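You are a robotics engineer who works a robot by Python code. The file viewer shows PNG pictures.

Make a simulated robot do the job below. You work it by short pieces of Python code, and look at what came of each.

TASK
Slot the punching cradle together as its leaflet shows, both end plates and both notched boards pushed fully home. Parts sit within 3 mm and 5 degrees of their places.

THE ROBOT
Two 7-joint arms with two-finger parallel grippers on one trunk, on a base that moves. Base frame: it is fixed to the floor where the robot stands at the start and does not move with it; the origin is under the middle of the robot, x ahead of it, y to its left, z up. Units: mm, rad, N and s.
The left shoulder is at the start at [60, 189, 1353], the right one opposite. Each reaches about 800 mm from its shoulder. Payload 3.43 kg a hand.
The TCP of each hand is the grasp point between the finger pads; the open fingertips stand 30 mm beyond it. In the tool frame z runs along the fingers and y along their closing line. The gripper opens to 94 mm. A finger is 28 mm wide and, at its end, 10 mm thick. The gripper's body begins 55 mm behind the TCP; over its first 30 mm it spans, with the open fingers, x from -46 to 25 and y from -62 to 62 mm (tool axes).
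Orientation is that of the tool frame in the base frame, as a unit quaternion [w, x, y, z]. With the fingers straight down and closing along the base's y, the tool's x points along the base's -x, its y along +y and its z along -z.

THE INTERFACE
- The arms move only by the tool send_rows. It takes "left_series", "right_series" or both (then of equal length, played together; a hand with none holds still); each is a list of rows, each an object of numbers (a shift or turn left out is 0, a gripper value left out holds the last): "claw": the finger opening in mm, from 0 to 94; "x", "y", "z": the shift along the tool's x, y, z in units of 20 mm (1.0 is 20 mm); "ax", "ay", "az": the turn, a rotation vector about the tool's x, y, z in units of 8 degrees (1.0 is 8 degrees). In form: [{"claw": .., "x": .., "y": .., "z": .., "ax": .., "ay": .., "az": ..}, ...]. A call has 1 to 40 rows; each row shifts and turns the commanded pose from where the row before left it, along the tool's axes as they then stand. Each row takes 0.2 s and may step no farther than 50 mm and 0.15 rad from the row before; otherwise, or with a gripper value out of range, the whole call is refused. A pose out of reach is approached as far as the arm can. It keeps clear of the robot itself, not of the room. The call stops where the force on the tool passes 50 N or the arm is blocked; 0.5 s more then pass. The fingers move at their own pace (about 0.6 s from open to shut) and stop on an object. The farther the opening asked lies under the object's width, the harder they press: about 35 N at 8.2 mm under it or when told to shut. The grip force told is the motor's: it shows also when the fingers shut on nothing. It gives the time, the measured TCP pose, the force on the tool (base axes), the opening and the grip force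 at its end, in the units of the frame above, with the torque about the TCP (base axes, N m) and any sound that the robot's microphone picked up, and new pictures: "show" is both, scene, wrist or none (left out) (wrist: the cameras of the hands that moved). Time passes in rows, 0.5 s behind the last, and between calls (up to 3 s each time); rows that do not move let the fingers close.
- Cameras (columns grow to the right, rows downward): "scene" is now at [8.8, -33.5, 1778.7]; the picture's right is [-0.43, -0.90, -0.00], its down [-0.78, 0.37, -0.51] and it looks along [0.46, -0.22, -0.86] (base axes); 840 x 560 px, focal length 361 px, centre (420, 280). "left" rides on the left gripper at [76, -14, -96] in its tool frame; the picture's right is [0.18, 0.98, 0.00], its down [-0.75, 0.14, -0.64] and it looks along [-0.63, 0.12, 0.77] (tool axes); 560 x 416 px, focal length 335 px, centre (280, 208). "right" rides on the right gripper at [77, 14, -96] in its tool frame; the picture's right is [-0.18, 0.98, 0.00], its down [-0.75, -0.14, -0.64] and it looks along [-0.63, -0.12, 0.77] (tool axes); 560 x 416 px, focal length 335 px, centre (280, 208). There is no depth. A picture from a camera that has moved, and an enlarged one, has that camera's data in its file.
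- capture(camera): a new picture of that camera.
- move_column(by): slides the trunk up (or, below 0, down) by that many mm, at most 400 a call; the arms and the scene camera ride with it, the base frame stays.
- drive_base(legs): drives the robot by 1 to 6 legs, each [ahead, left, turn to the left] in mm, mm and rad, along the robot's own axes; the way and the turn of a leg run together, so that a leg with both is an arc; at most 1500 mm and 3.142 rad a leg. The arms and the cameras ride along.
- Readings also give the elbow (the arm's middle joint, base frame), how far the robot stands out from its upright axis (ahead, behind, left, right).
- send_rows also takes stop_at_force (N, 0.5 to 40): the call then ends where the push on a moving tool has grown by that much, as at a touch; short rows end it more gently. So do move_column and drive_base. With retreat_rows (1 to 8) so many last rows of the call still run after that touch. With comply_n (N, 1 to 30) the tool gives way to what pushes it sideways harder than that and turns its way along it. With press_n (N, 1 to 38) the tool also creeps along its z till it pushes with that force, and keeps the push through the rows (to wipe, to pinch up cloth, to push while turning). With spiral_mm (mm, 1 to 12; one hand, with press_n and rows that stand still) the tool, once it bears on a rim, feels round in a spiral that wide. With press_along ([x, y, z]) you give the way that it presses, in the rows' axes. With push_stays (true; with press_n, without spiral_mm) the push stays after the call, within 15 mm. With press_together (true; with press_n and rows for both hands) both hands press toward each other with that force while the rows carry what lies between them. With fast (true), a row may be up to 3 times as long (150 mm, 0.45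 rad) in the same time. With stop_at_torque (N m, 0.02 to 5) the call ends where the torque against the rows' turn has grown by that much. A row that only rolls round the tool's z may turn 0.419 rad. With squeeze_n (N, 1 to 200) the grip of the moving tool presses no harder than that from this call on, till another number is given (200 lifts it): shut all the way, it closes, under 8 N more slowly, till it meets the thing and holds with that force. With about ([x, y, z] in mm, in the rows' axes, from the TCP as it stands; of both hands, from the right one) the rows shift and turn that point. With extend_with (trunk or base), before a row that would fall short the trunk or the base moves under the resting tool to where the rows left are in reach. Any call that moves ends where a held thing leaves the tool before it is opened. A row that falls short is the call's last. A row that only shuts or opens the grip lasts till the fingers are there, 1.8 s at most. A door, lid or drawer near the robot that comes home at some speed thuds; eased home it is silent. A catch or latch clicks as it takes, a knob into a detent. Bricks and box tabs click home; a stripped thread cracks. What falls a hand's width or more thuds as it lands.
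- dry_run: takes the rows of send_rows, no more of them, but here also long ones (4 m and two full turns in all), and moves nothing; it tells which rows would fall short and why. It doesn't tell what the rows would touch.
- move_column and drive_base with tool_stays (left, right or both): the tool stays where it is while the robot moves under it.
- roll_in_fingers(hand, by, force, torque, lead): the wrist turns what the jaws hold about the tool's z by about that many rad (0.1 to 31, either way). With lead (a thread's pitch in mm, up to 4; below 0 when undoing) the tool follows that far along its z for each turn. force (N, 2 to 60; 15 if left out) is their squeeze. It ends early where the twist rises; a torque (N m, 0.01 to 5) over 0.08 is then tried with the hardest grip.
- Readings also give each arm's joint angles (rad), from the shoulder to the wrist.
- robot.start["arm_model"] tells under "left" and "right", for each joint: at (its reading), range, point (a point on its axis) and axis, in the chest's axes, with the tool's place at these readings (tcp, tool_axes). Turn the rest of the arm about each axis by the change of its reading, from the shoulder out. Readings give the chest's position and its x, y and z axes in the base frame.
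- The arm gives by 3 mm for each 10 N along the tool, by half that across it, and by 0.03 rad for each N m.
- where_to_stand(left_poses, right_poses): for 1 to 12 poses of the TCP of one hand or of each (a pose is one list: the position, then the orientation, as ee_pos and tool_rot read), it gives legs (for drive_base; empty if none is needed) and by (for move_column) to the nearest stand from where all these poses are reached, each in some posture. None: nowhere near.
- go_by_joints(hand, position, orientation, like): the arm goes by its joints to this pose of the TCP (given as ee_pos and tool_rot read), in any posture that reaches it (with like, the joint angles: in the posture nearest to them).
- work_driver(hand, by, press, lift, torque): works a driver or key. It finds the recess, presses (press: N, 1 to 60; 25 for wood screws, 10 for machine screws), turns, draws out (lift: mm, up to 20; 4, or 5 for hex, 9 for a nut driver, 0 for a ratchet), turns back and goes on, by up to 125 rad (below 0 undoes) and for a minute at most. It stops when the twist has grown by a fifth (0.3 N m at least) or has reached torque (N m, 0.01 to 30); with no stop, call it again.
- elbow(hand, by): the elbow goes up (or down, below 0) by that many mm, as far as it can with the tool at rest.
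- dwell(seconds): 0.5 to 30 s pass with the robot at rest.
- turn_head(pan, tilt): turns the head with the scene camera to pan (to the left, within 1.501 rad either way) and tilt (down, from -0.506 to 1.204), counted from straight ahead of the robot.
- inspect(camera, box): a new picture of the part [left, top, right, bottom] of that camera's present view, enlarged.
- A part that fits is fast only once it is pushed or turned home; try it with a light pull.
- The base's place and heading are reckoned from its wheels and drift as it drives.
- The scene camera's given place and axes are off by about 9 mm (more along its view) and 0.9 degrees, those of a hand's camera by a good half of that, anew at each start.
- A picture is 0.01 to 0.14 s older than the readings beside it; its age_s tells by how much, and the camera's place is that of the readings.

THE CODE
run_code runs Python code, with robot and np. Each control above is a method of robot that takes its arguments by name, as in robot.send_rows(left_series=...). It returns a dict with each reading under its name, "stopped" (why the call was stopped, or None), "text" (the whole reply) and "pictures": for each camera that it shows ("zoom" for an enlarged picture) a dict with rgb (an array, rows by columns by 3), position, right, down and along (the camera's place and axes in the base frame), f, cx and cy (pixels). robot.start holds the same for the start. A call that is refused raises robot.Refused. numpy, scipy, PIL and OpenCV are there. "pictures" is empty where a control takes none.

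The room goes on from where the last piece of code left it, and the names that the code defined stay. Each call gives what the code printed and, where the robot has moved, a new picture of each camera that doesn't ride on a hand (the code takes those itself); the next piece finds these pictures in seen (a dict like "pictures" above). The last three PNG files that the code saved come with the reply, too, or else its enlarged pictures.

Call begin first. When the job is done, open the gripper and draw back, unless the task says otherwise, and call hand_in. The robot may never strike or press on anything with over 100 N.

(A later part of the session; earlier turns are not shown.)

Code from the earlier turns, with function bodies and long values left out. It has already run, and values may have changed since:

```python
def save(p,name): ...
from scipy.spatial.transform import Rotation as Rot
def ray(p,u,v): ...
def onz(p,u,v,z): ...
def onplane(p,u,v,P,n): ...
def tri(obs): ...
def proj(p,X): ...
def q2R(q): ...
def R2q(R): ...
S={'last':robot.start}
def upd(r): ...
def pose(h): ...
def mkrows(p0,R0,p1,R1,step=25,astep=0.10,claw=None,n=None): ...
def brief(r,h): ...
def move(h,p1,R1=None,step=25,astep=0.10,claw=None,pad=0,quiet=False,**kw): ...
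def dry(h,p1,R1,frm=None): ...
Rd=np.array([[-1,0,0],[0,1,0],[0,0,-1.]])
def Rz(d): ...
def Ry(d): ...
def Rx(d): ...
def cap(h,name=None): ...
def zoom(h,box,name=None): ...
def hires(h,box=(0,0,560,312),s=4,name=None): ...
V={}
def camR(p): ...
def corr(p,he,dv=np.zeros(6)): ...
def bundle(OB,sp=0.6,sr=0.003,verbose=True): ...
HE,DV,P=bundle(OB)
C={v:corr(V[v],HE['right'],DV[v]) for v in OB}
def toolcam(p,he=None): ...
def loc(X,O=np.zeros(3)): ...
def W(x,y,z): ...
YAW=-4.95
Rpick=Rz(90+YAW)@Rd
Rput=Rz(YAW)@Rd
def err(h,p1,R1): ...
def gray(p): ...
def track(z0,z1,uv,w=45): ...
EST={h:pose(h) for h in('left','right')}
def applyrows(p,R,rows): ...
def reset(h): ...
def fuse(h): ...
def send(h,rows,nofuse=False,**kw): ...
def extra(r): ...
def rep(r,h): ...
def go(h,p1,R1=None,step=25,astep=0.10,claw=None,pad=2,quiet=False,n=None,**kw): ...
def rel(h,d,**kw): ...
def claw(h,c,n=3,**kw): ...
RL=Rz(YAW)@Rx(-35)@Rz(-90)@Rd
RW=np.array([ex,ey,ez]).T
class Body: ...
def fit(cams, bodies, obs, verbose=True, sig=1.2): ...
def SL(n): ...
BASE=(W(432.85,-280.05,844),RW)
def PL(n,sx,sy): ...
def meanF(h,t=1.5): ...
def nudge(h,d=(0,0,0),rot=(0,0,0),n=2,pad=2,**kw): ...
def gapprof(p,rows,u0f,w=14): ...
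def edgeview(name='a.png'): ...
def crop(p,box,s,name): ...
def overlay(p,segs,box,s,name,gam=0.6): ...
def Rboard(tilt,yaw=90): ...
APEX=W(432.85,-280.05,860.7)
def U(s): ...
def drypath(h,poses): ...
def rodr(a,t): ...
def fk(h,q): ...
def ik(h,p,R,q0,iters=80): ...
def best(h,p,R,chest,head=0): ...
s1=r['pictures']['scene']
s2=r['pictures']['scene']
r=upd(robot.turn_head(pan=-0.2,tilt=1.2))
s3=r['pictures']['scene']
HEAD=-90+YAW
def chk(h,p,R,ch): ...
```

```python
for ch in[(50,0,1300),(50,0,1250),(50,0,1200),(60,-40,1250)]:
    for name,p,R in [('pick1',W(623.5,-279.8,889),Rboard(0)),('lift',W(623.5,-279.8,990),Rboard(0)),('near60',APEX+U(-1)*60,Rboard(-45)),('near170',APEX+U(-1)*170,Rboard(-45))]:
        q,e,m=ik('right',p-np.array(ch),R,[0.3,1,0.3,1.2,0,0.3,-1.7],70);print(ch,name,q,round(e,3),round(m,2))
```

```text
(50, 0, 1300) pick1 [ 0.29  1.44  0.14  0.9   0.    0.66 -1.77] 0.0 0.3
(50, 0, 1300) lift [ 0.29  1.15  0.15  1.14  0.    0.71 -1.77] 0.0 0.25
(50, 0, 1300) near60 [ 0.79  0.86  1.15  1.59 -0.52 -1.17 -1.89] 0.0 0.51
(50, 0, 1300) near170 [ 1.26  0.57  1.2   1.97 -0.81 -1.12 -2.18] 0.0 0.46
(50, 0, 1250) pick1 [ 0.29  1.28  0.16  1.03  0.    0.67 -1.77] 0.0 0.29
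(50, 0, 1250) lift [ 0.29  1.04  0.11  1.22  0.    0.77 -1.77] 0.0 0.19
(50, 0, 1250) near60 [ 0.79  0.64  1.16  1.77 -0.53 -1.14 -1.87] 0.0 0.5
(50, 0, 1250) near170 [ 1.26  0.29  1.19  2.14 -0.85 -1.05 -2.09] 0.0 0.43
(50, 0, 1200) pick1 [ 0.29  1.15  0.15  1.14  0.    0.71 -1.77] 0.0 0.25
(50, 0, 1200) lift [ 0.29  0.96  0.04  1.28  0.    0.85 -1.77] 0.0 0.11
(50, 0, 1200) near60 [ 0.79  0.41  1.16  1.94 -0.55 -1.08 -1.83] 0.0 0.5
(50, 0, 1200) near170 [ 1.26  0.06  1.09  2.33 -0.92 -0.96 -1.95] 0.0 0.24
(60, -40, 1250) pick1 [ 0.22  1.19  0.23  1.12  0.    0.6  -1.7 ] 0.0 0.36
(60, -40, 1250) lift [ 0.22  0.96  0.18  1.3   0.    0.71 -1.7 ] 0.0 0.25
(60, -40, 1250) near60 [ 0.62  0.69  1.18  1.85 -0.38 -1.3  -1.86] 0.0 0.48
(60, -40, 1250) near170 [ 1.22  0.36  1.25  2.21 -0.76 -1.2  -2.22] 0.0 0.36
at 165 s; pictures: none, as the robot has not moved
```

```python
r=go('right',W(400,-280,1060),Rput)
r=upd(robot.turn_head(pan=-0.55,tilt=1.1))
r=upd(robot.drive_base(legs=[[50,0,0]]));print(r['stopped'],r['robot x, y, heading'],r['chest position'],extra(r))
r=upd(robot.move_column(by=1290-r['chest position'][2],tool_stays='both'));print(r['stopped'],r['chest position'],extra(r))
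reset('left');reset('right')
r=go('right',W(470,-350,1050),Rpick,claw=94,pad=4)
V['s1']=hires('right',(0,0,420,312),4,'big.png')
```

```text
right t 166.2 loc [ 400.52 -279.58 1060.3 ] F [-0.94 -0.68  0.  ] T [0.02 0.   0.  ] gap 30.2 0.1 stop: None []
None [51.8, -2.2, 0.001] [54.5, -0.9, 1372.4] []
None [49.9, -0.9, 1369.4] ['right hand out of reach, approached as far as the arm can: row 1']
right t 175.4 loc [ 469.24 -348.71 1049.5 ] F [ 0.67  0.36 -0.4 ] T [ 0.01 -0.01  0.01] gap 93.7 0.0 stop: None []
at 175 s; pictures: scene, big.png
```

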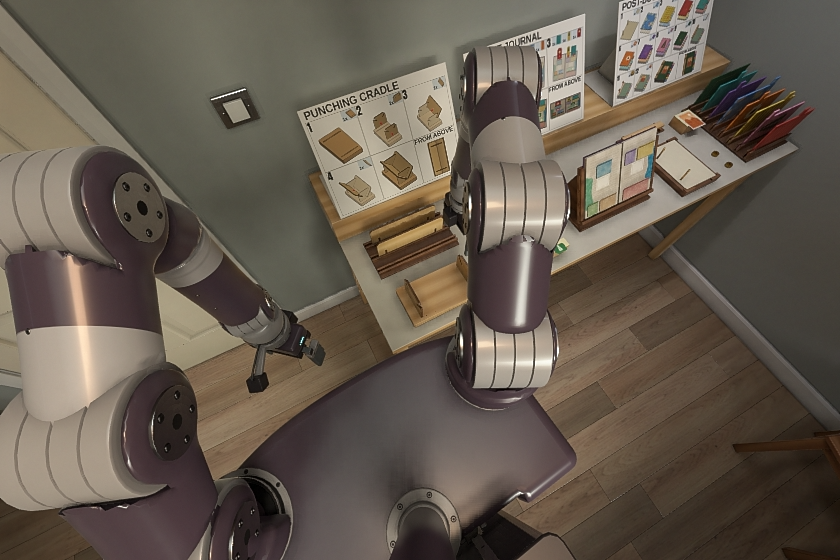

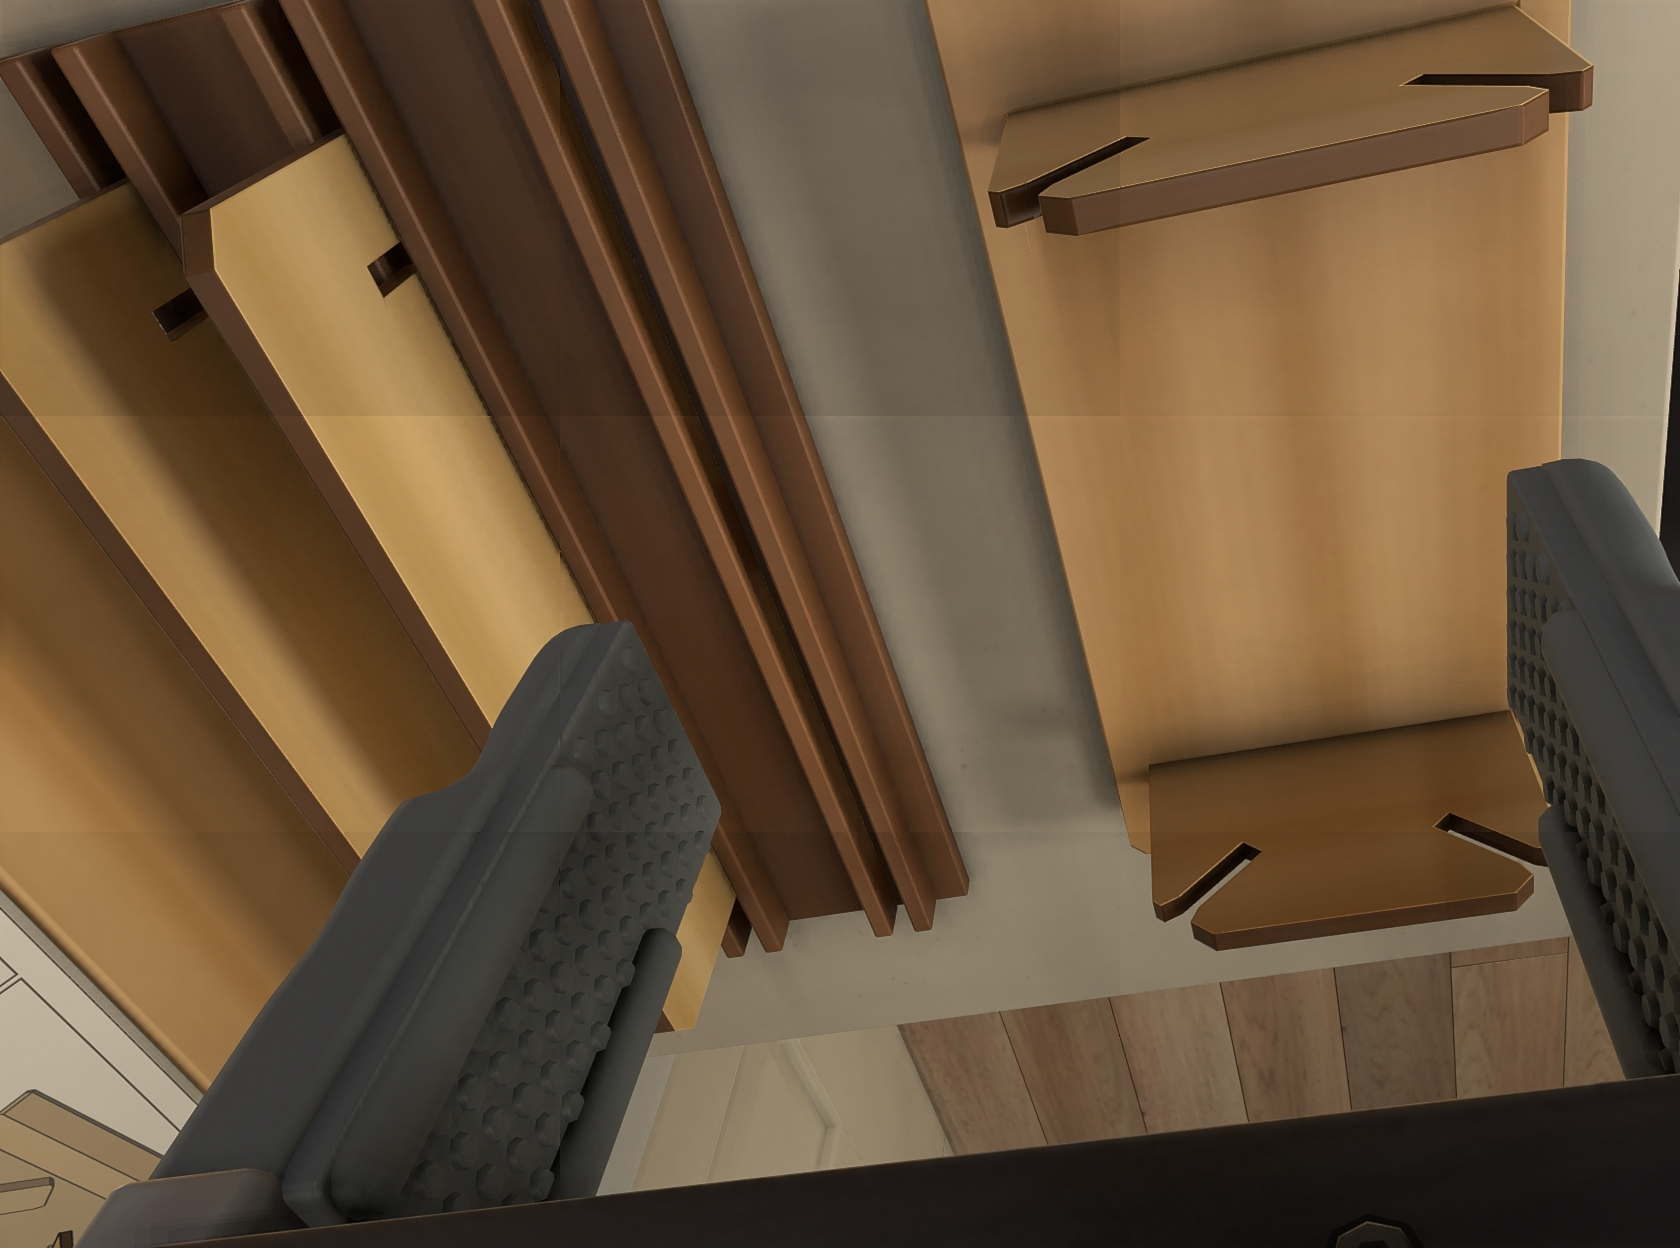

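View /workdir/runs/start0/big.png

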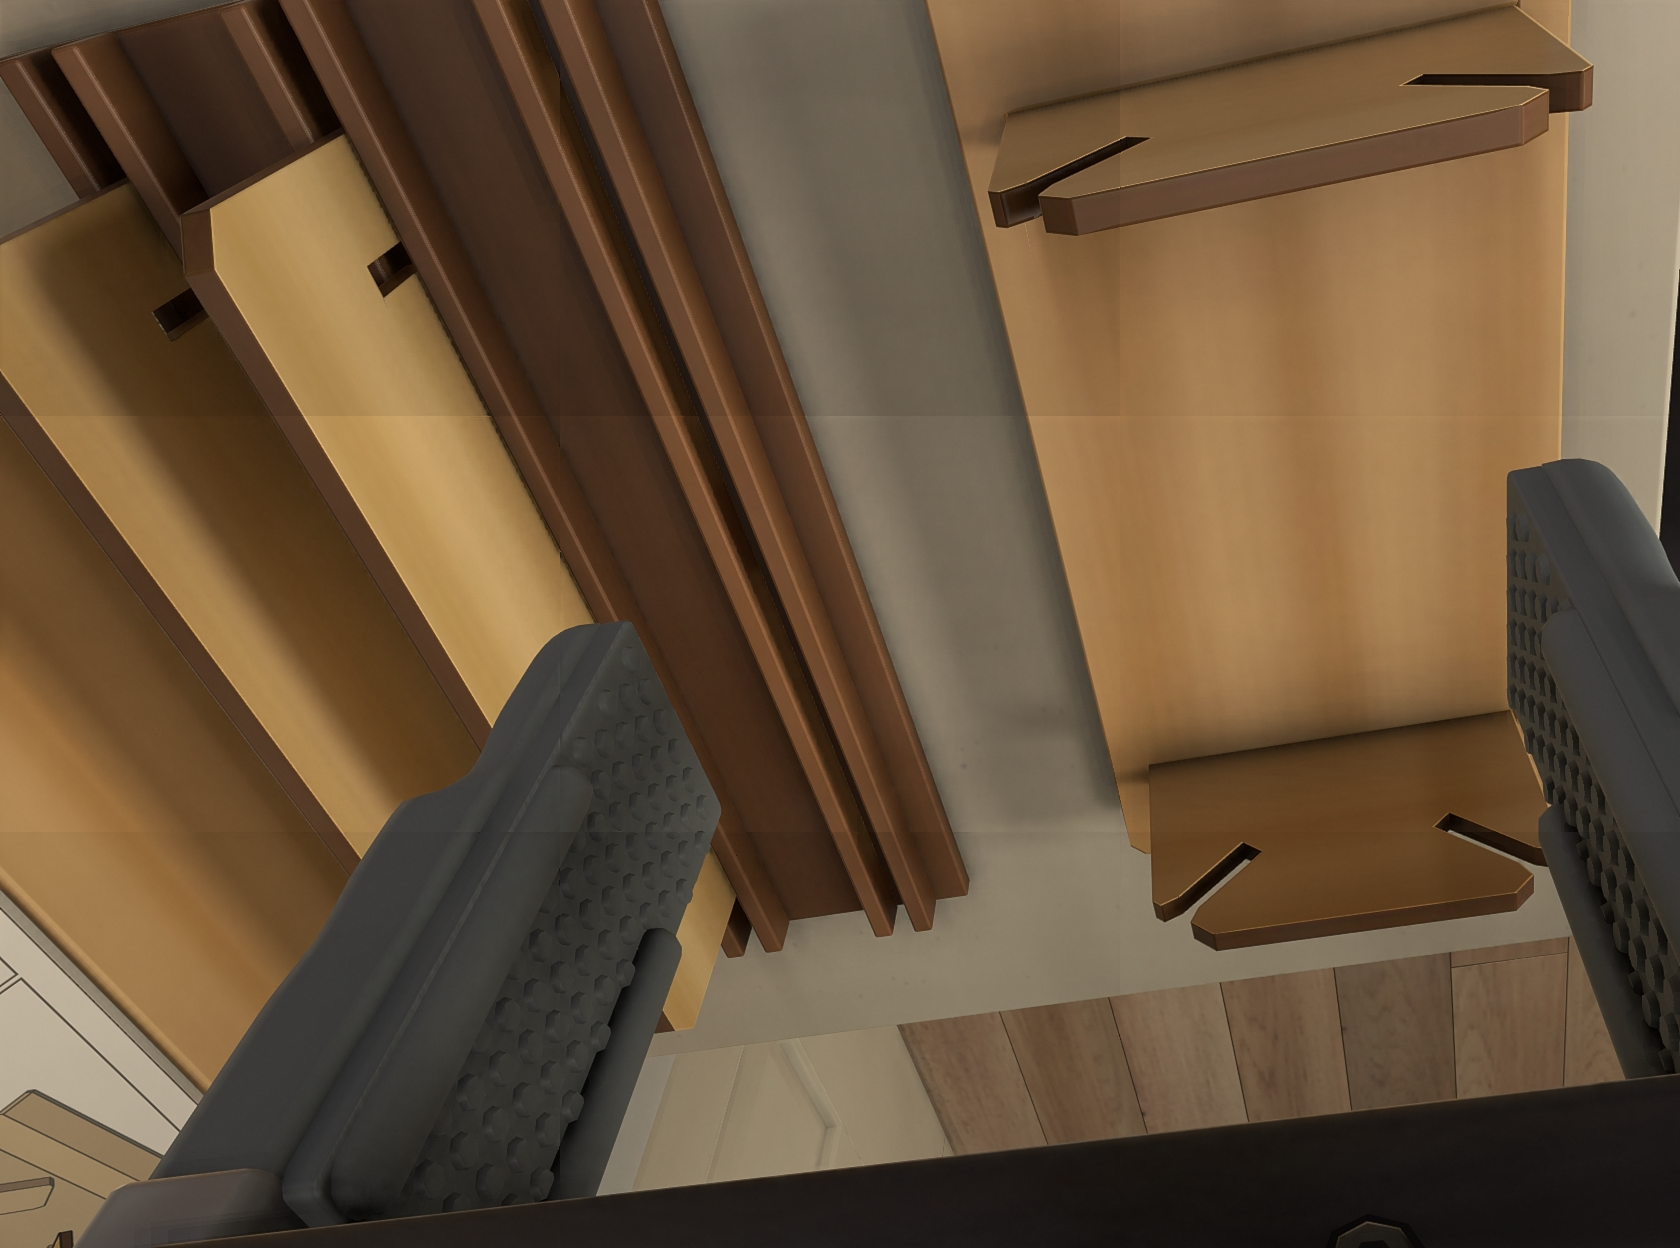

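```python
s=V['s1']
PR0=(W(432.85,-365.32,830),RW);PL0=(W(432.85,-194.78,830),RW)
obs=[(s,'w',(620.5,-389.7,896),(212,207)),(s,'w',(620.5,-382,904.2),(214,268)),(s,'w',(620.5,-177.7,904.3),(676,1031)),(s,'w',(620.5,-368.6,859),(367,267)),(s,'w',(620.5,-362,859),(385,297)),
(s,'base',(62.1,111.1,0),(1131,845)),(s,'base',((62.1,0,0),(62.1,9,0)),(926,2)),(s,'base',((-62.1,0,0),(-62.1,9,0)),(1571,2)),(s,'base',((-62.1,0,0),(-62.1,9,0)),(1562,450)),
(s,'R',PL('h',1,-1),(988,191)),(s,'R',PL('h',-1,-1),(1592,65)),(s,'R',PL('t',1,-1),(1073,198)),(s,'R',PL('t',-1,-1),(1522,104)),(s,'R',PL('u',1,-1),(1150,138)),(s,'R',PL('l',1,-1),(1128,136)),(s,'R',PL('u',-1,-1),(1399,85)),(s,'R',PL('l',-1,-1),(1421,74)),(s,'R',(51.1,-2.95,14),(1006,114)),(s,'R',(-51.1,-2.95,14),(1518,6)),
(s,'L',PL('h',1,-1),(1154,905)),(s,'L',PL('t',1,-1),(1216,935)),(s,'L',PL('t',-1,-1),(1516,895)),(s,'L',PL('u',1,-1),(1261,851)),(s,'L',PL('l',1,-1),(1245,842)),(s,'L',PL('u',-1,-1),(1434,826)),(s,'L',PL('l',-1,-1),(1449,813)),(s,'L',(51.1,-2.95,14),(1150,765))]
o=fit({'s':([s],5,.5)},{'base':Body(*BASE,1,0.2),'R':Body(*PR0,[1,.5,.5],[2,.3,.3]),'L':Body(*PL0,[1,.5,.5],[2,.3,.3])},obs)
r=go('right',W(520,-300,1090),Rpick,claw=30)
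r=upd(robot.move_column(by=1290-r['chest position'][2]));print(r['stopped'],r['chest position'],extra(r))
reset('left');reset('right');rep(r,'right');rep(r,'left')
```

```text
cam s [0.23 2.33 1.76] [-0.25  0.05 -0.11]
base [ 432.74 -280.26  844.39] rot [ 0.01  0.02 -0.05] sd [0.36 0.7  0.67] [0.18 0.2  0.13]
R [ 432.87 -365.11  830.05] rot [-0.29 -0.1  -0.05] sd [0.47 0.32 0.44] [0.25 0.25 0.14]
L [ 433.51 -194.67  829.53] rot [-1.32  0.09  0.05] sd [0.43 0.44 0.63] [0.51 0.25 0.26]
rms 2.11 [('w', (212, 207), array([0.71, 2.54])), ('R', (1073, 198), array([-4.62,  0.  ])), ('R', (1128, 136), array([-2.98,  0.48])), ('R', (1518, 6), array([-5.08, -0.57])), ('L', (1154, 905), array([-0.3 , -3.19]))]
right t 176.9 loc [ 519.07 -299.43 1089.2 ] F [ 0.03 -0.3   0.2 ] T [-0.02 -0.01 -0.05] gap 30.3 0.0 stop: None []
None [50.5, -1.4, 1292.4] []
right t 178.3 loc [ 520.67 -300.49 1010.4 ] F [ 0.16  0.52 -0.2 ] T [0.02 0.02 0.  ] gap 30.3 0.1 stop: None []
left t 178.3 loc [ 347.31  104.16 1021.5 ] F [ 0.22 -0.18  0.9 ] T [-0.01  0.01  0.04] gap 93.9 0.1 stop: None []
at 178 s; pictures: scene
```

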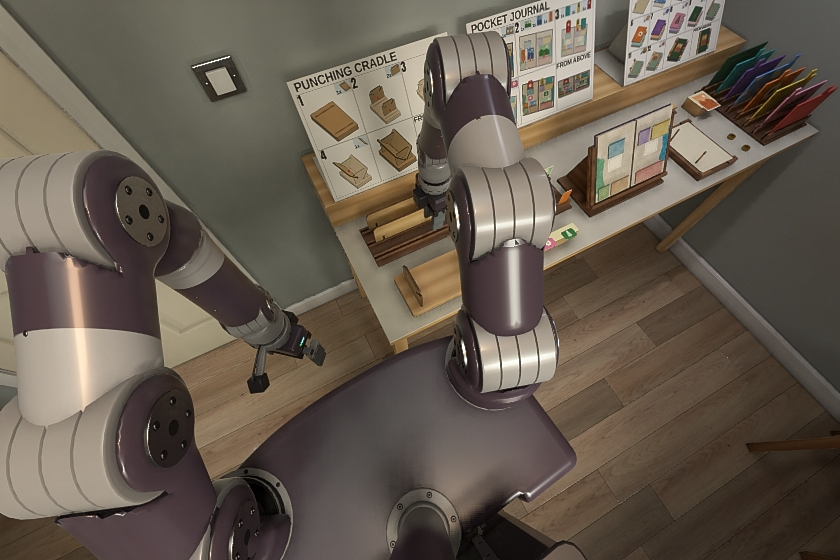

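```python
r=go('right',W(623.5,-280,990),Rpick)
r=go('right',W(623.5,-280,945),Rpick,step=10)
r=go('right',W(623.5,-280,889),Rpick,step=5,stop_at_force=8)
print(r['right_joint angles'],err('right',W(623.5,-280,889),Rpick))
V['g6']=hires('right',(140,0,420,208),2,'a.png')
```

```text
right t 179.9 loc [ 621.21 -280.34  987.5 ] F [0.09 0.11 0.4 ] T [0.02 0.   0.  ] gap 30.3 0.1 stop: None []
right t 181.4 loc [ 624.18 -278.78  944.1 ] F [ 0.64 -0.45 -1.1 ] T [0. 0. 0.] gap 30.3 0.1 stop: None []
right t 184.4 loc [ 623.49 -278.84  890.2 ] F [0.28 1.43 0.1 ] T [-0.01  0.02  0.  ] gap 30.3 0.0 stop: None []
[0.286, 1.358, 0.22, 0.908, 0.002, 0.654, -1.773] (array([-0.01,  1.16,  1.2 ]), array([0.08, 0.08, 0.01]))
at 184 s; pictures: scene, a.png
```

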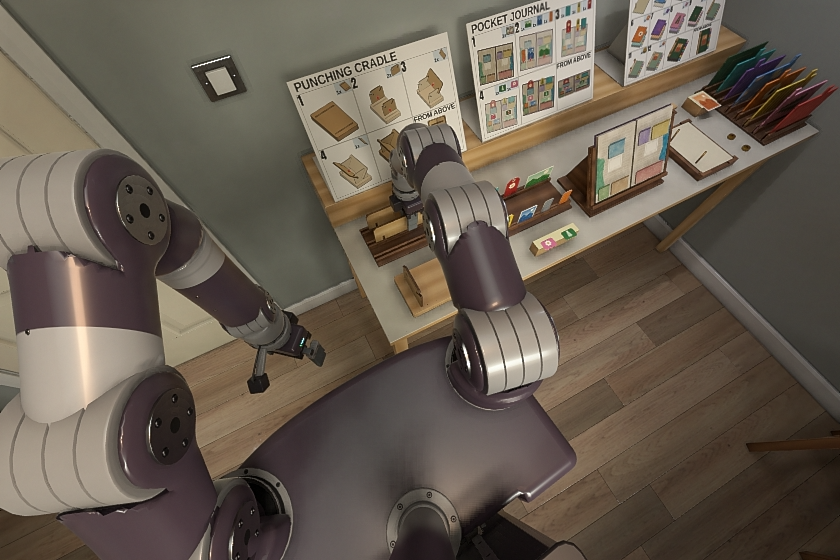

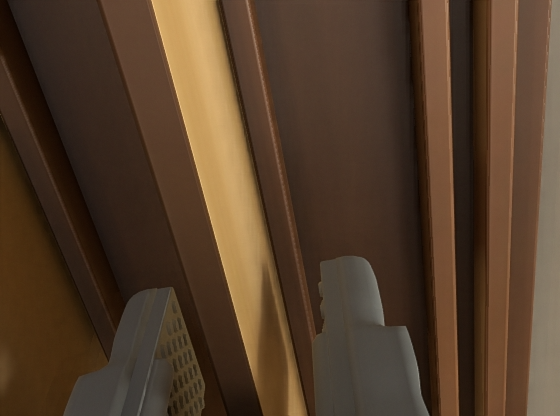

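```python
r=claw('right',14,2)
r=claw('right',0,5)
print('est at grip',loc(EST['right'][0]))
r=rel('right',[0,0,25],step=4,stop_at_force=10)
if not r['stopped']:
    r=go('right',W(620,-280,1000),Rpick,step=12)
    V['g7']=hires('right',(140,0,420,208),2,'a.png')
    drypath('right',[(W(480,-280,1010),Rboard(-15)),(W(340,-280,1010),Rboard(-45)),(APEX+U(-1)*160,Rboard(-45)),(APEX+U(-1)*60,Rboard(-45))])
```

```text
right t 185.4 loc [ 623.62 -279.23  889.9 ] F [0.38 0.23 0.7 ] T [-0.02  0.01  0.03] gap 14.6 0.1 stop: None []
right t 187.0 loc [ 623.07 -278.68  890.  ] F [-1.9   1.04  0.5 ] T [0.08 0.05 0.05] gap 9.4 34.9 stop: None []
est at grip [ 623.5  -279.71  889.3 ]
right t 189.0 loc [ 624.77 -279.73  916.2 ] F [0.4  0.03 0.2 ] T [-0.02  0.03 -0.01] gap 9.4 34.9 stop: None []
right t 191.4 loc [ 619.15 -277.51 1000.9 ] F [ 0.36  0.43 -0.7 ] T [ 0.02 -0.01  0.  ] gap 9.4 35.6 stop: None []
6 right hand would fall short: row 3, 4, 5, 6 (row 3: joint 3, 7 at its end (1 is at the shoulder); short by 39.0 mm and 0.157 rad; another posture of the arm reaches the last pose; with extend_with the robot looks for a place from which the rows are in reach)
at 191 s; pictures: scene, a.png
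```

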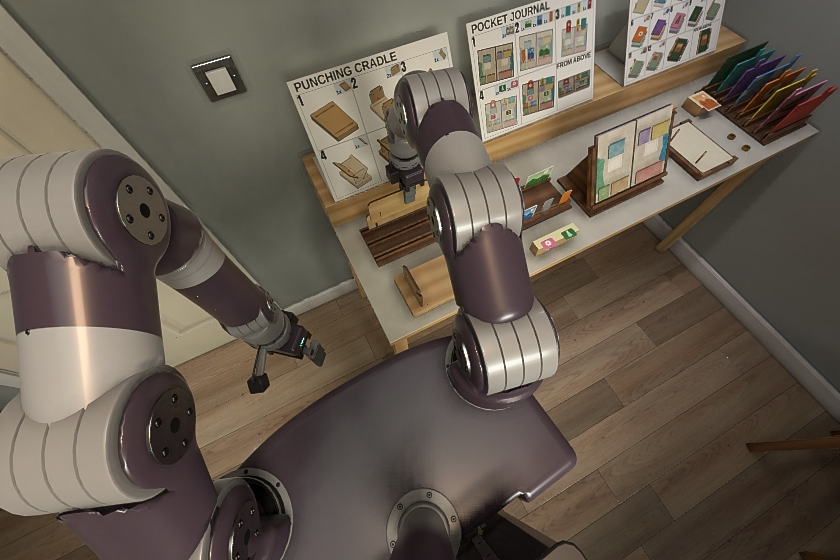

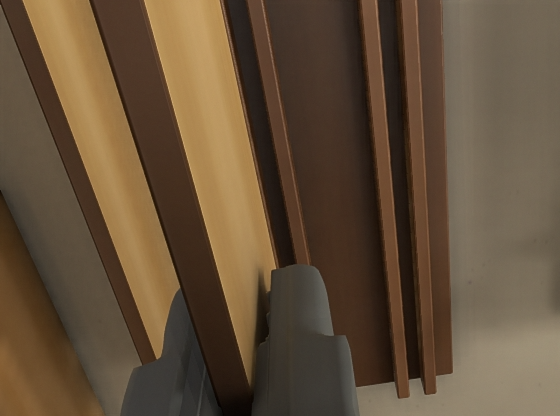

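```python
def chest():
    r=S['last'];return np.array(r['chest position']),np.array(r['chest axes']).T
def ikw(h,p,R,q0):
    c,A=chest();return ik(h,A.T@(p-c),A.T@R,q0,80)
def sweep(h,q1,pts=((110,0,60),(-110,0,60),(110,0,-15),(-110,0,-15))):
    c,A=chest();q0=np.array(S['last'][h+'_joint angles'])
    for t in np.linspace(0,1,9):
        p,R,J,_=fk(h,q0+(q1-q0)*t);p=c+A@p;R=A@R
        print(round(t,2),loc(p),'low',round(min((p+R@np.array(x))[2] for x in pts)),'elbow',loc(c+A@J[3]))
r=go('right',W(540,-280,1030),Rpick)
pT=W(400,-280,1030);q,e,m=ikw('right',pT,Rboard(-45),[0.7,0.7,1.0,1.7,-0.5,-1,-1.9]);print(q,e,m,r['right_joint angles'])
sweep('right',q)
```

```text
right t 193.1 loc [ 538.93 -279.54 1032.5 ] F [ 0.52 -0.26 -0.9 ] T [-0.01 -0.02  0.  ] gap 9.4 34.9 stop: None []
[ 0.75  0.33  1.02  2.1  -0.53 -1.04 -1.79] 7.173762014486332e-16 0.46810341282472434 [0.325, 0.693, 0.412, 1.517, 0.0, 0.515, -1.812]
0.0 [ 537.08 -278.57 1031.92] low 972 elbow [ 376.61 -239.53 1454.51]
0.12 [ 521.31 -301.81 1016.77] low 952 elbow [ 368.69 -251.49 1454.16]
0.25 [ 504.06 -318.11 1005.47] low 937 elbow [ 359.9  -262.67 1453.51]
0.38 [ 486.   -327.12  998.03] low 929 elbow [ 350.31 -273.   1452.55]
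0.5 [ 467.71 -328.88  994.66] low 927 elbow [ 340.01 -282.41 1451.3 ]
0.62 [ 449.65 -323.91  995.71] low 931 elbow [ 329.08 -290.85 1449.73]
0.75 [ 432.19 -313.15 1001.67] low 942 elbow [ 317.62 -298.27 1447.86]
0.88 [ 415.6  -297.96 1012.99] low 961 elbow [ 305.72 -304.64 1445.67]
1.0 [ 400. -280. 1030.] low 988 elbow [ 293.49 -309.92 1443.17]
at 193 s; pictures: scene
```

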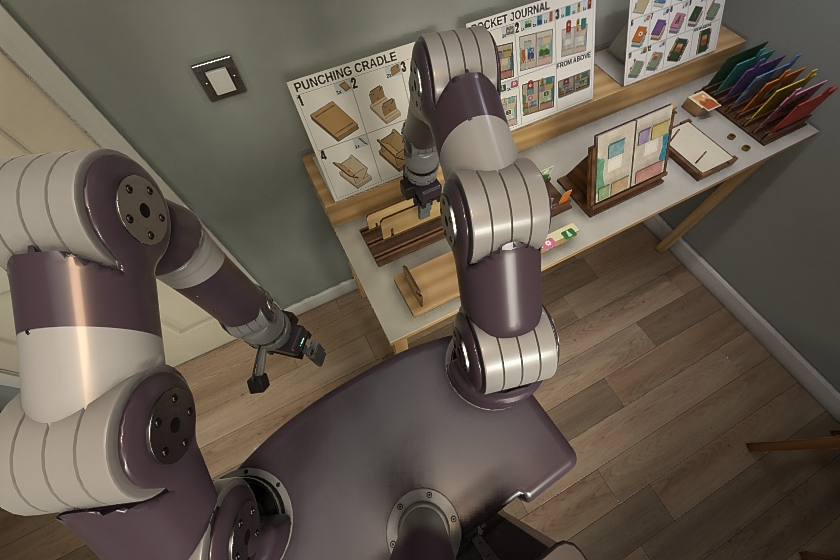

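```python
r=go('right',W(530,-280,1080),Rpick)
pT=W(410,-280,1075);q,e,m=ikw('right',pT,Rboard(-45),[0.7,0.7,1.0,1.7,-0.5,-1,-1.9]);print(q,e,m,r['right_joint angles'])
sweep('right',q)
r=upd(robot.go_by_joints(hand='right',position=[float(v) for v in pT],orientation=R2q(Rboard(-45)),like=[float(v) for v in q]));reset('right');rep(r,'right');print(r['right_joint angles'],r['chest position'])
drypath('right',[(APEX+U(-1)*160,Rboard(-45)),(APEX+U(-1)*60,Rboard(-45))])
```

```text
right t 194.2 loc [ 529.76 -279.13 1080.3 ] F [ 0.15 -0.59 -0.6 ] T [ 0.   -0.01 -0.02] gap 9.4 34.9 stop: None []
[ 0.71  0.14  0.95  2.2  -0.56 -0.91 -1.68] 4.843177556039502e-16 0.3609219645792243 [0.33, 0.56, 0.391, 1.597, 0.0, 0.59, -1.817]
0.0 [ 527.29 -278.22 1080.55] low 1020 elbow [ 352.07 -234.68 1490.42]
0.12 [ 514.35 -300.97 1067.55] low 1002 elbow [ 343.25 -243.76 1492.14]
0.25 [ 500.2  -317.32 1057.85] low 989 elbow [ 333.85 -252.04 1493.46]
0.38 [ 485.33 -326.76 1051.37] low 981 elbow [ 323.95 -259.49 1494.37]
0.5 [ 470.1  -329.2  1048.16] low 979 elbow [ 313.64 -266.07 1494.86]
0.62 [ 454.78 -324.89 1048.49] low 982 elbow [ 303.   -271.76 1494.92]
0.75 [ 439.58 -314.51 1052.76] low 992 elbow [ 292.11 -276.55 1494.55]
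0.88 [ 424.63 -299.09 1061.45] low 1009 elbow [ 281.07 -280.44 1493.74]
1.0 [ 410. -280. 1075.] low 1033 elbow [ 269.94 -283.42 1492.49]
Traceback (most recent call last):
  File "code53", line 5, in <module>
    r=upd(robot.go_by_joints(hand='right',position=[float(v) for v in pT],orientation=R2q(Rboard(-45)),like=[float(v) for v in q]));reset('right');rep(r,'right');print(r['right_joint angles'],r['chest position'])
          ~~~~~~~~~~~~~~~~~~^^^^^^^^^^^^^^^^^^^^^^^^^^^^^^^^^^^^^^^^^^^^^^^^^^^^^^^^^^^^^^^^^^^^^^^^^^^^^^^^^^^^^^^^^^^^^^^^^^^^^^
Refused: it found no way there; nothing moved
at 194 s; pictures: scene
```

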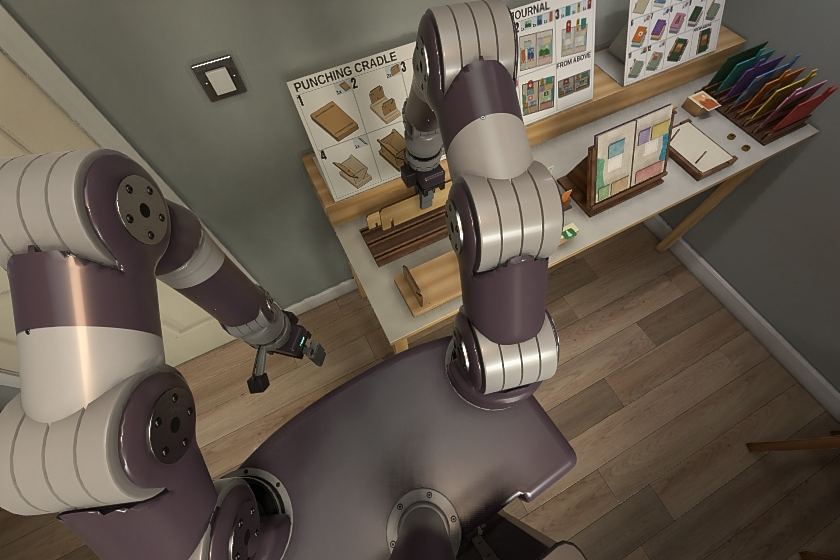

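```python
c,A=chest();_,_,J,AX=fk('right',S['last']['right_joint angles']);a6=A@AX[5];print(a6)
Rm=Rot.from_rotvec(a6*np.radians(-45)).as_matrix()@Rpick
path=[(W(530,-290,1020),Rpick),(W(500,-300,1020),Rm),(W(420,-280,1000),Rboard(-45)),(APEX+U(-1)*160,Rboard(-45)),(APEX+U(-1)*60,Rboard(-45))]
print(Rm[:,2])
def drypath(h,poses,st=45,ast=0.14):
    p,R=pose(h);rows=[]
    for p1,R1 in poses:
        rows+=mkrows(p,R,np.array(p1),R1,st,ast);p,R=np.array(p1),R1;print(len(rows),end=' ')
    r=robot.dry_run(**{h+'_series':rows});print(r['text'])
drypath('right',path)
```

```text
[ 0.32  0.95 -0.  ]
[ 0.67 -0.23 -0.71]
2 8 10 13 16 every row is in reach
at 194 s; pictures: scene
```

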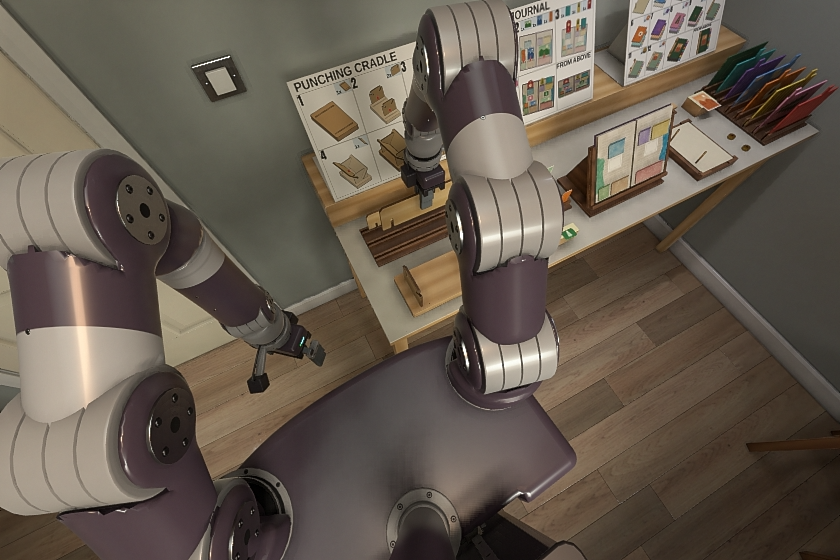

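```python
for p1,R1 in path[:4]:
    r=go('right',p1,R1);print(r['right_joint angles'],r['chest position'],err('right',p1,R1))
    if r['stopped'] or np.linalg.norm(pose('right')[0]-p1)>6: break
cap('right','a.png')
```

```text
right t 195.3 loc [ 529.46 -289.59 1021.4 ] F [ 0.3  -1.18  0.  ] T [-0.    0.02 -0.01] gap 9.4 35.0 stop: None []
[0.354, 0.696, 0.436, 1.527, 0.0, 0.48, -1.843] [50.7, -1.3, 1291.8] (array([-0.54,  0.41,  1.4 ]), array([ 0.01, -0.16,  0.17]))
right t 198.2 loc [ 499.43 -299.82 1020.1 ] F [ 0.37  0.33 -0.2 ] T [-0.    0.04  0.03] gap 9.4 35.1 stop: None []
[0.438, 0.738, 0.565, 2.044, -0.091, -0.99, -1.845] [51.0, -0.5, 1313.1] (array([-0.57,  0.18,  0.1 ]), array([-0.15,  0.26,  0.11]))
right t 199.6 loc [ 419.53 -278.94 1000.7 ] F [-0.38 -0.23 -1.1 ] T [0.01 0.02 0.03] gap 9.4 34.7 stop: None []
[0.675, 0.782, 0.719, 2.119, -0.433, -1.208, -1.855] [51.1, -0.4, 1313.1] (array([-0.47,  1.06,  0.7 ]), array([-0.35,  0.13,  0.07]))
right t 201.2 loc [ 321.65 -278.69  973.6 ] F [-0.27 -0.32 -1.5 ] T [-0.01  0.01 -0.02] gap 9.4 34.9 stop: None []
[1.192, 0.895, 0.909, 2.086, -0.723, -1.267, -2.271] [50.7, -0.6, 1313.1] (array([ 1.93,  1.36, -0.24]), array([-0.26, -0.01,  0.28]))
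at 201 s; pictures: scene, a.png
```

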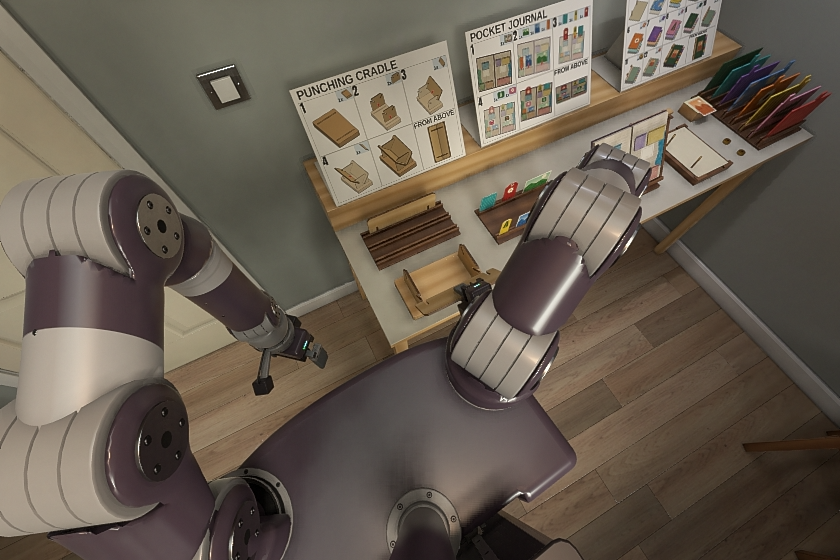

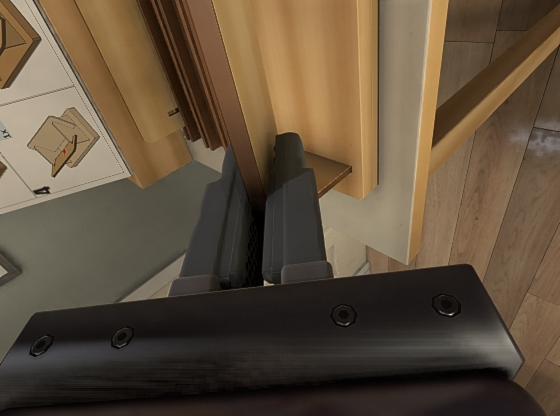

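```python
r=go('right',APEX+U(-1)*138,Rboard(-45),step=6,pad=3)
reset('left')
r=go('left',W(440,-20,1010),RL,pad=3);print(r['left_joint angles'],r['chest position'])
cap('left','a.png')
V['l4']=hires('left',(140,0,420,208),4,'b.png')
```

```text
right t 202.6 loc [ 334.41 -281.19  958.5 ] F [ 0.47  0.34 -0.8 ] T [0.01 0.03 0.  ] gap 9.4 35.4 stop: None []
left t 205.5 loc [ 439.43  -19.56 1010.3 ] F [-0.37  0.77  0.3 ] T [-0.01  0.01  0.  ] gap 93.9 0.1 stop: None []
[-0.363, 0.307, 1.464, 0.862, 1.136, 0.656, -2.274] [50.3, -0.6, 1311.5]
at 206 s; pictures: scene, a.png, b.png
```

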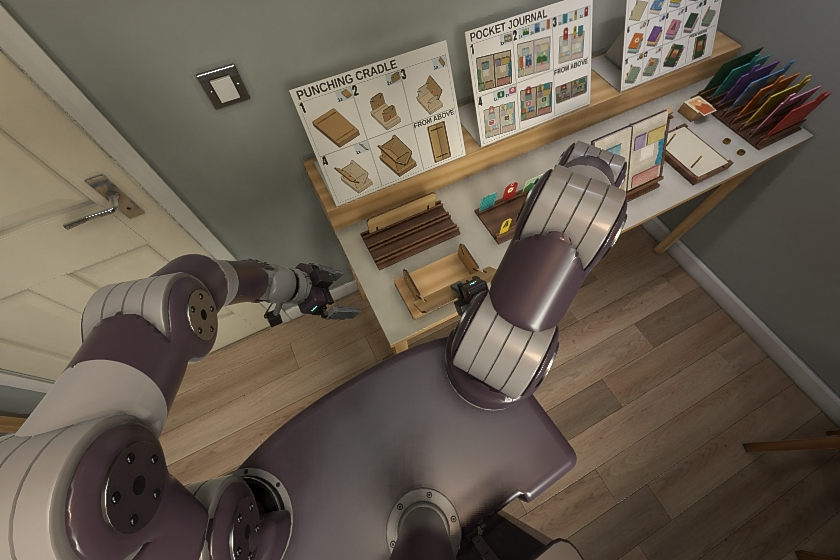

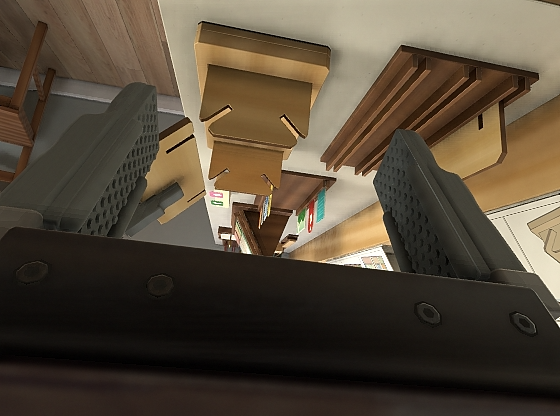

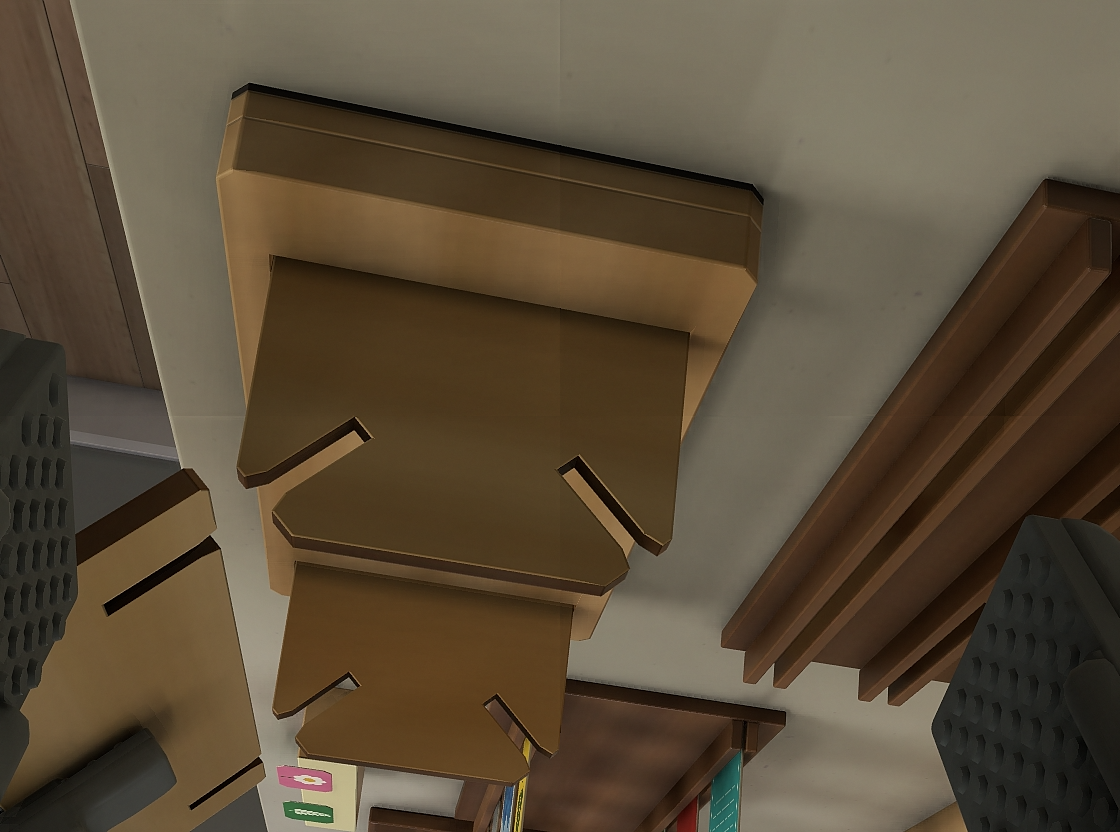

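```python
l=V['l4'];RB=lambda s:Rz(YAW)@Ry(45*s)
def NB(sy,o,top,sx=1): return (sx*2.95,sy*(85.27+o*3.3),30.3 if top else 2.5)
pB=EST['right'][0]-U(-1)*60.2
obs=[(l,'base',(-62.1,111.1,0),(217,178)),(l,'base',(-57.9,115.3,0),(232,169)),(l,'base',(57.9,115.3,0),(744,267)),(l,'base',(62.1,111.1,0),(757,283)),(l,'base',(-62.1,-111.1,0),(270,588)),(l,'base',(62.1,-111.1,0),(591,638)),
(l,'L',PL('l',-1,1),(355,416)),(l,'L',PL('u',-1,1),(373,437)),(l,'L',PL('l',1,1),(579,455)),(l,'L',PL('u',1,1),(556,469)),(l,'L',PL('h',-1,1),(237,466)),(l,'L',PL('k',-1,1),(273,511)),(l,'L',PL('k',1,1),(628,567)),(l,'L',(-51.1,2.95,14),(274,256)),(l,'L',(51.1,2.95,14),(690,332)),
(l,'R',PL('l',-1,1),(350,672)),(l,'R',PL('u',-1,1),(361,685)),(l,'R',PL('l',1,1),(498,694)),(l,'R',PL('u',1,1),(484,704)),(l,'R',PL('h',-1,1),(273,710)),(l,'R',(-51.1,2.95,14),(296,562)),(l,'R',(51.1,2.95,14),(574,605)),
(l,'B',NB(1,1,1),(104,605)),(l,'B',NB(1,-1,1),(108,617)),(l,'B',NB(-1,-1,1),(189,804)),(l,'B',NB(-1,1,1),(193,810)),(l,'B',((2.95,0,0),(2.95,9,0)),(221,551)),(l,'B',((2.95,0,0),(2.95,9,0)),(261,753)),(l,'B',((2.95,110,0),(2.95,110,9)),(200,488)),(l,'B',((2.95,110,0),(2.95,110,9)),(78,562)),(l,'B',((-2.95,110,0),(-2.95,110,9)),(181,470))]
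print(loc(pB))
o=fit({'l':([l],3,.5)},{'base':Body(*BASE,.1,0.02),'R':Body(*PR0,[1,.3,.3],[2,.2,.3]),'L':Body(*PL0,[1,.3,.3],[2,.2,.3]),'B':Body(pB,RB(-1),2,0.5)},obs)
c=corr(l,HE['left'],o['l']);pb,Rb=o['B']
print([Rb.T@(onplane(c,*uv,pb+Rb[:,0]*2.95,Rb[:,0])-pb) for uv in[(217,526),(210,537),(220,549),(210,491),(201,487)]])
RT=Rz(YAW)@Ry(15)@Rd
drypath('left',[(W(450,-100,1060),Rz(-45)@Rd),(W(470,-280,1060),RT)])
```

```text
[ 377.67 -280.28  915.76]
cam l [0.86 1.91 1.02] [-0.14 -0.04 -0.09]
base [ 432.84 -280.05  844.  ] rot [ 0. -0.  0.] sd [0.1 0.1 0.1] [0.02 0.02 0.02]
R [ 432.78 -365.35  830.1 ] rot [0.75 0.09 0.03] sd [0.36 0.29 0.28] [1.02 0.18 0.29]
L [ 433.47 -194.79  829.91] rot [0.3  0.03 0.05] sd [0.26 0.27 0.26] [0.49 0.15 0.25]
B [ 378.5  -280.47  915.29] rot [-0.21  0.35  0.02] sd [0.44 1.62 0.65] [0.19 0.49 0.16]
rms 1.27 [('B', (78, 562), array([3.18]))]
[array([ 2.95, 90.68, -0.21]), array([ 2.95, 87.83,  2.01]), array([ 2.95, 79.49,  0.19]), array([  2.95, 106.92,  -0.22]), array([  2.95, 110.63,   1.61])]
8 14 left hand would fall short: row 11, 12, 13, 14 (row 11: joint 6 at its end (1 is at the shoulder); short by 19.0 mm and 0.07 rad; no clear posture reaches the last pose from here; it does with the base 0.0 mm ahead and -200.0 to the left; it does with the tool turned by [-0.384, -0.332, 0.087] rad about the base axes; with extend_with the robot looks for a place from which the rows are in reach)
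at 206 s; pictures: scene
```

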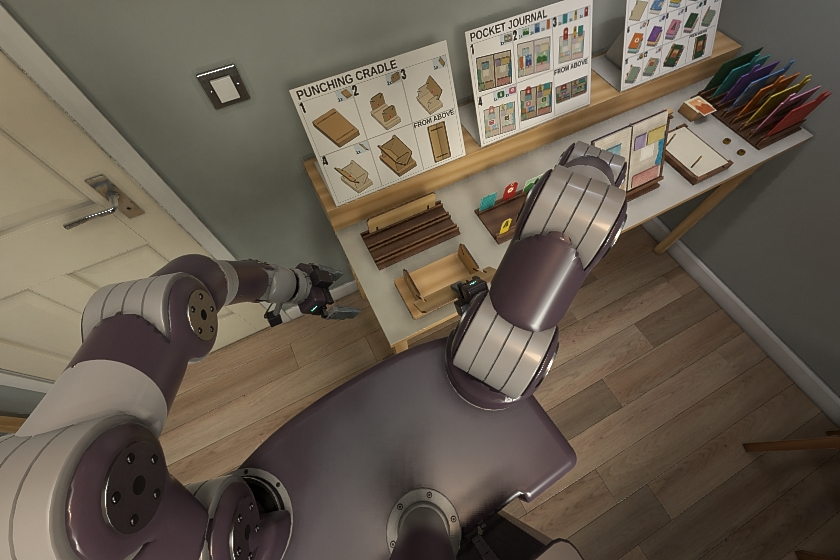

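```python
RT=Rz(YAW)@Rx(-3)@Rz(-90)@Rd
drypath('left',[(W(455,-185,1045),RT)])
r=go('left',W(455,-185,1045),RT,pad=3);print(r['left_joint angles'],r['chest position'])
rep(r,'right')
V['l5']=hires('left',(140,0,420,312),4,'b.png')
```

```text
4 every row is in reach
left t 207.9 loc [ 455.71 -184.37 1042.8 ] F [ 0.22 -0.18  0.4 ] T [ 0.04  0.01 -0.02] gap 93.9 0.1 stop: None []
[-0.883, 0.892, 0.565, 0.803, 0.051, 0.841, -0.805] [50.5, -3.6, 1311.8]
right t 207.9 loc [ 334.55 -281.68  958.4 ] F [-1.   -0.09 -0.7 ] T [ 0.01  0.01 -0.03] gap 9.4 34.7 stop: None []
at 208 s; pictures: scene, b.png
```

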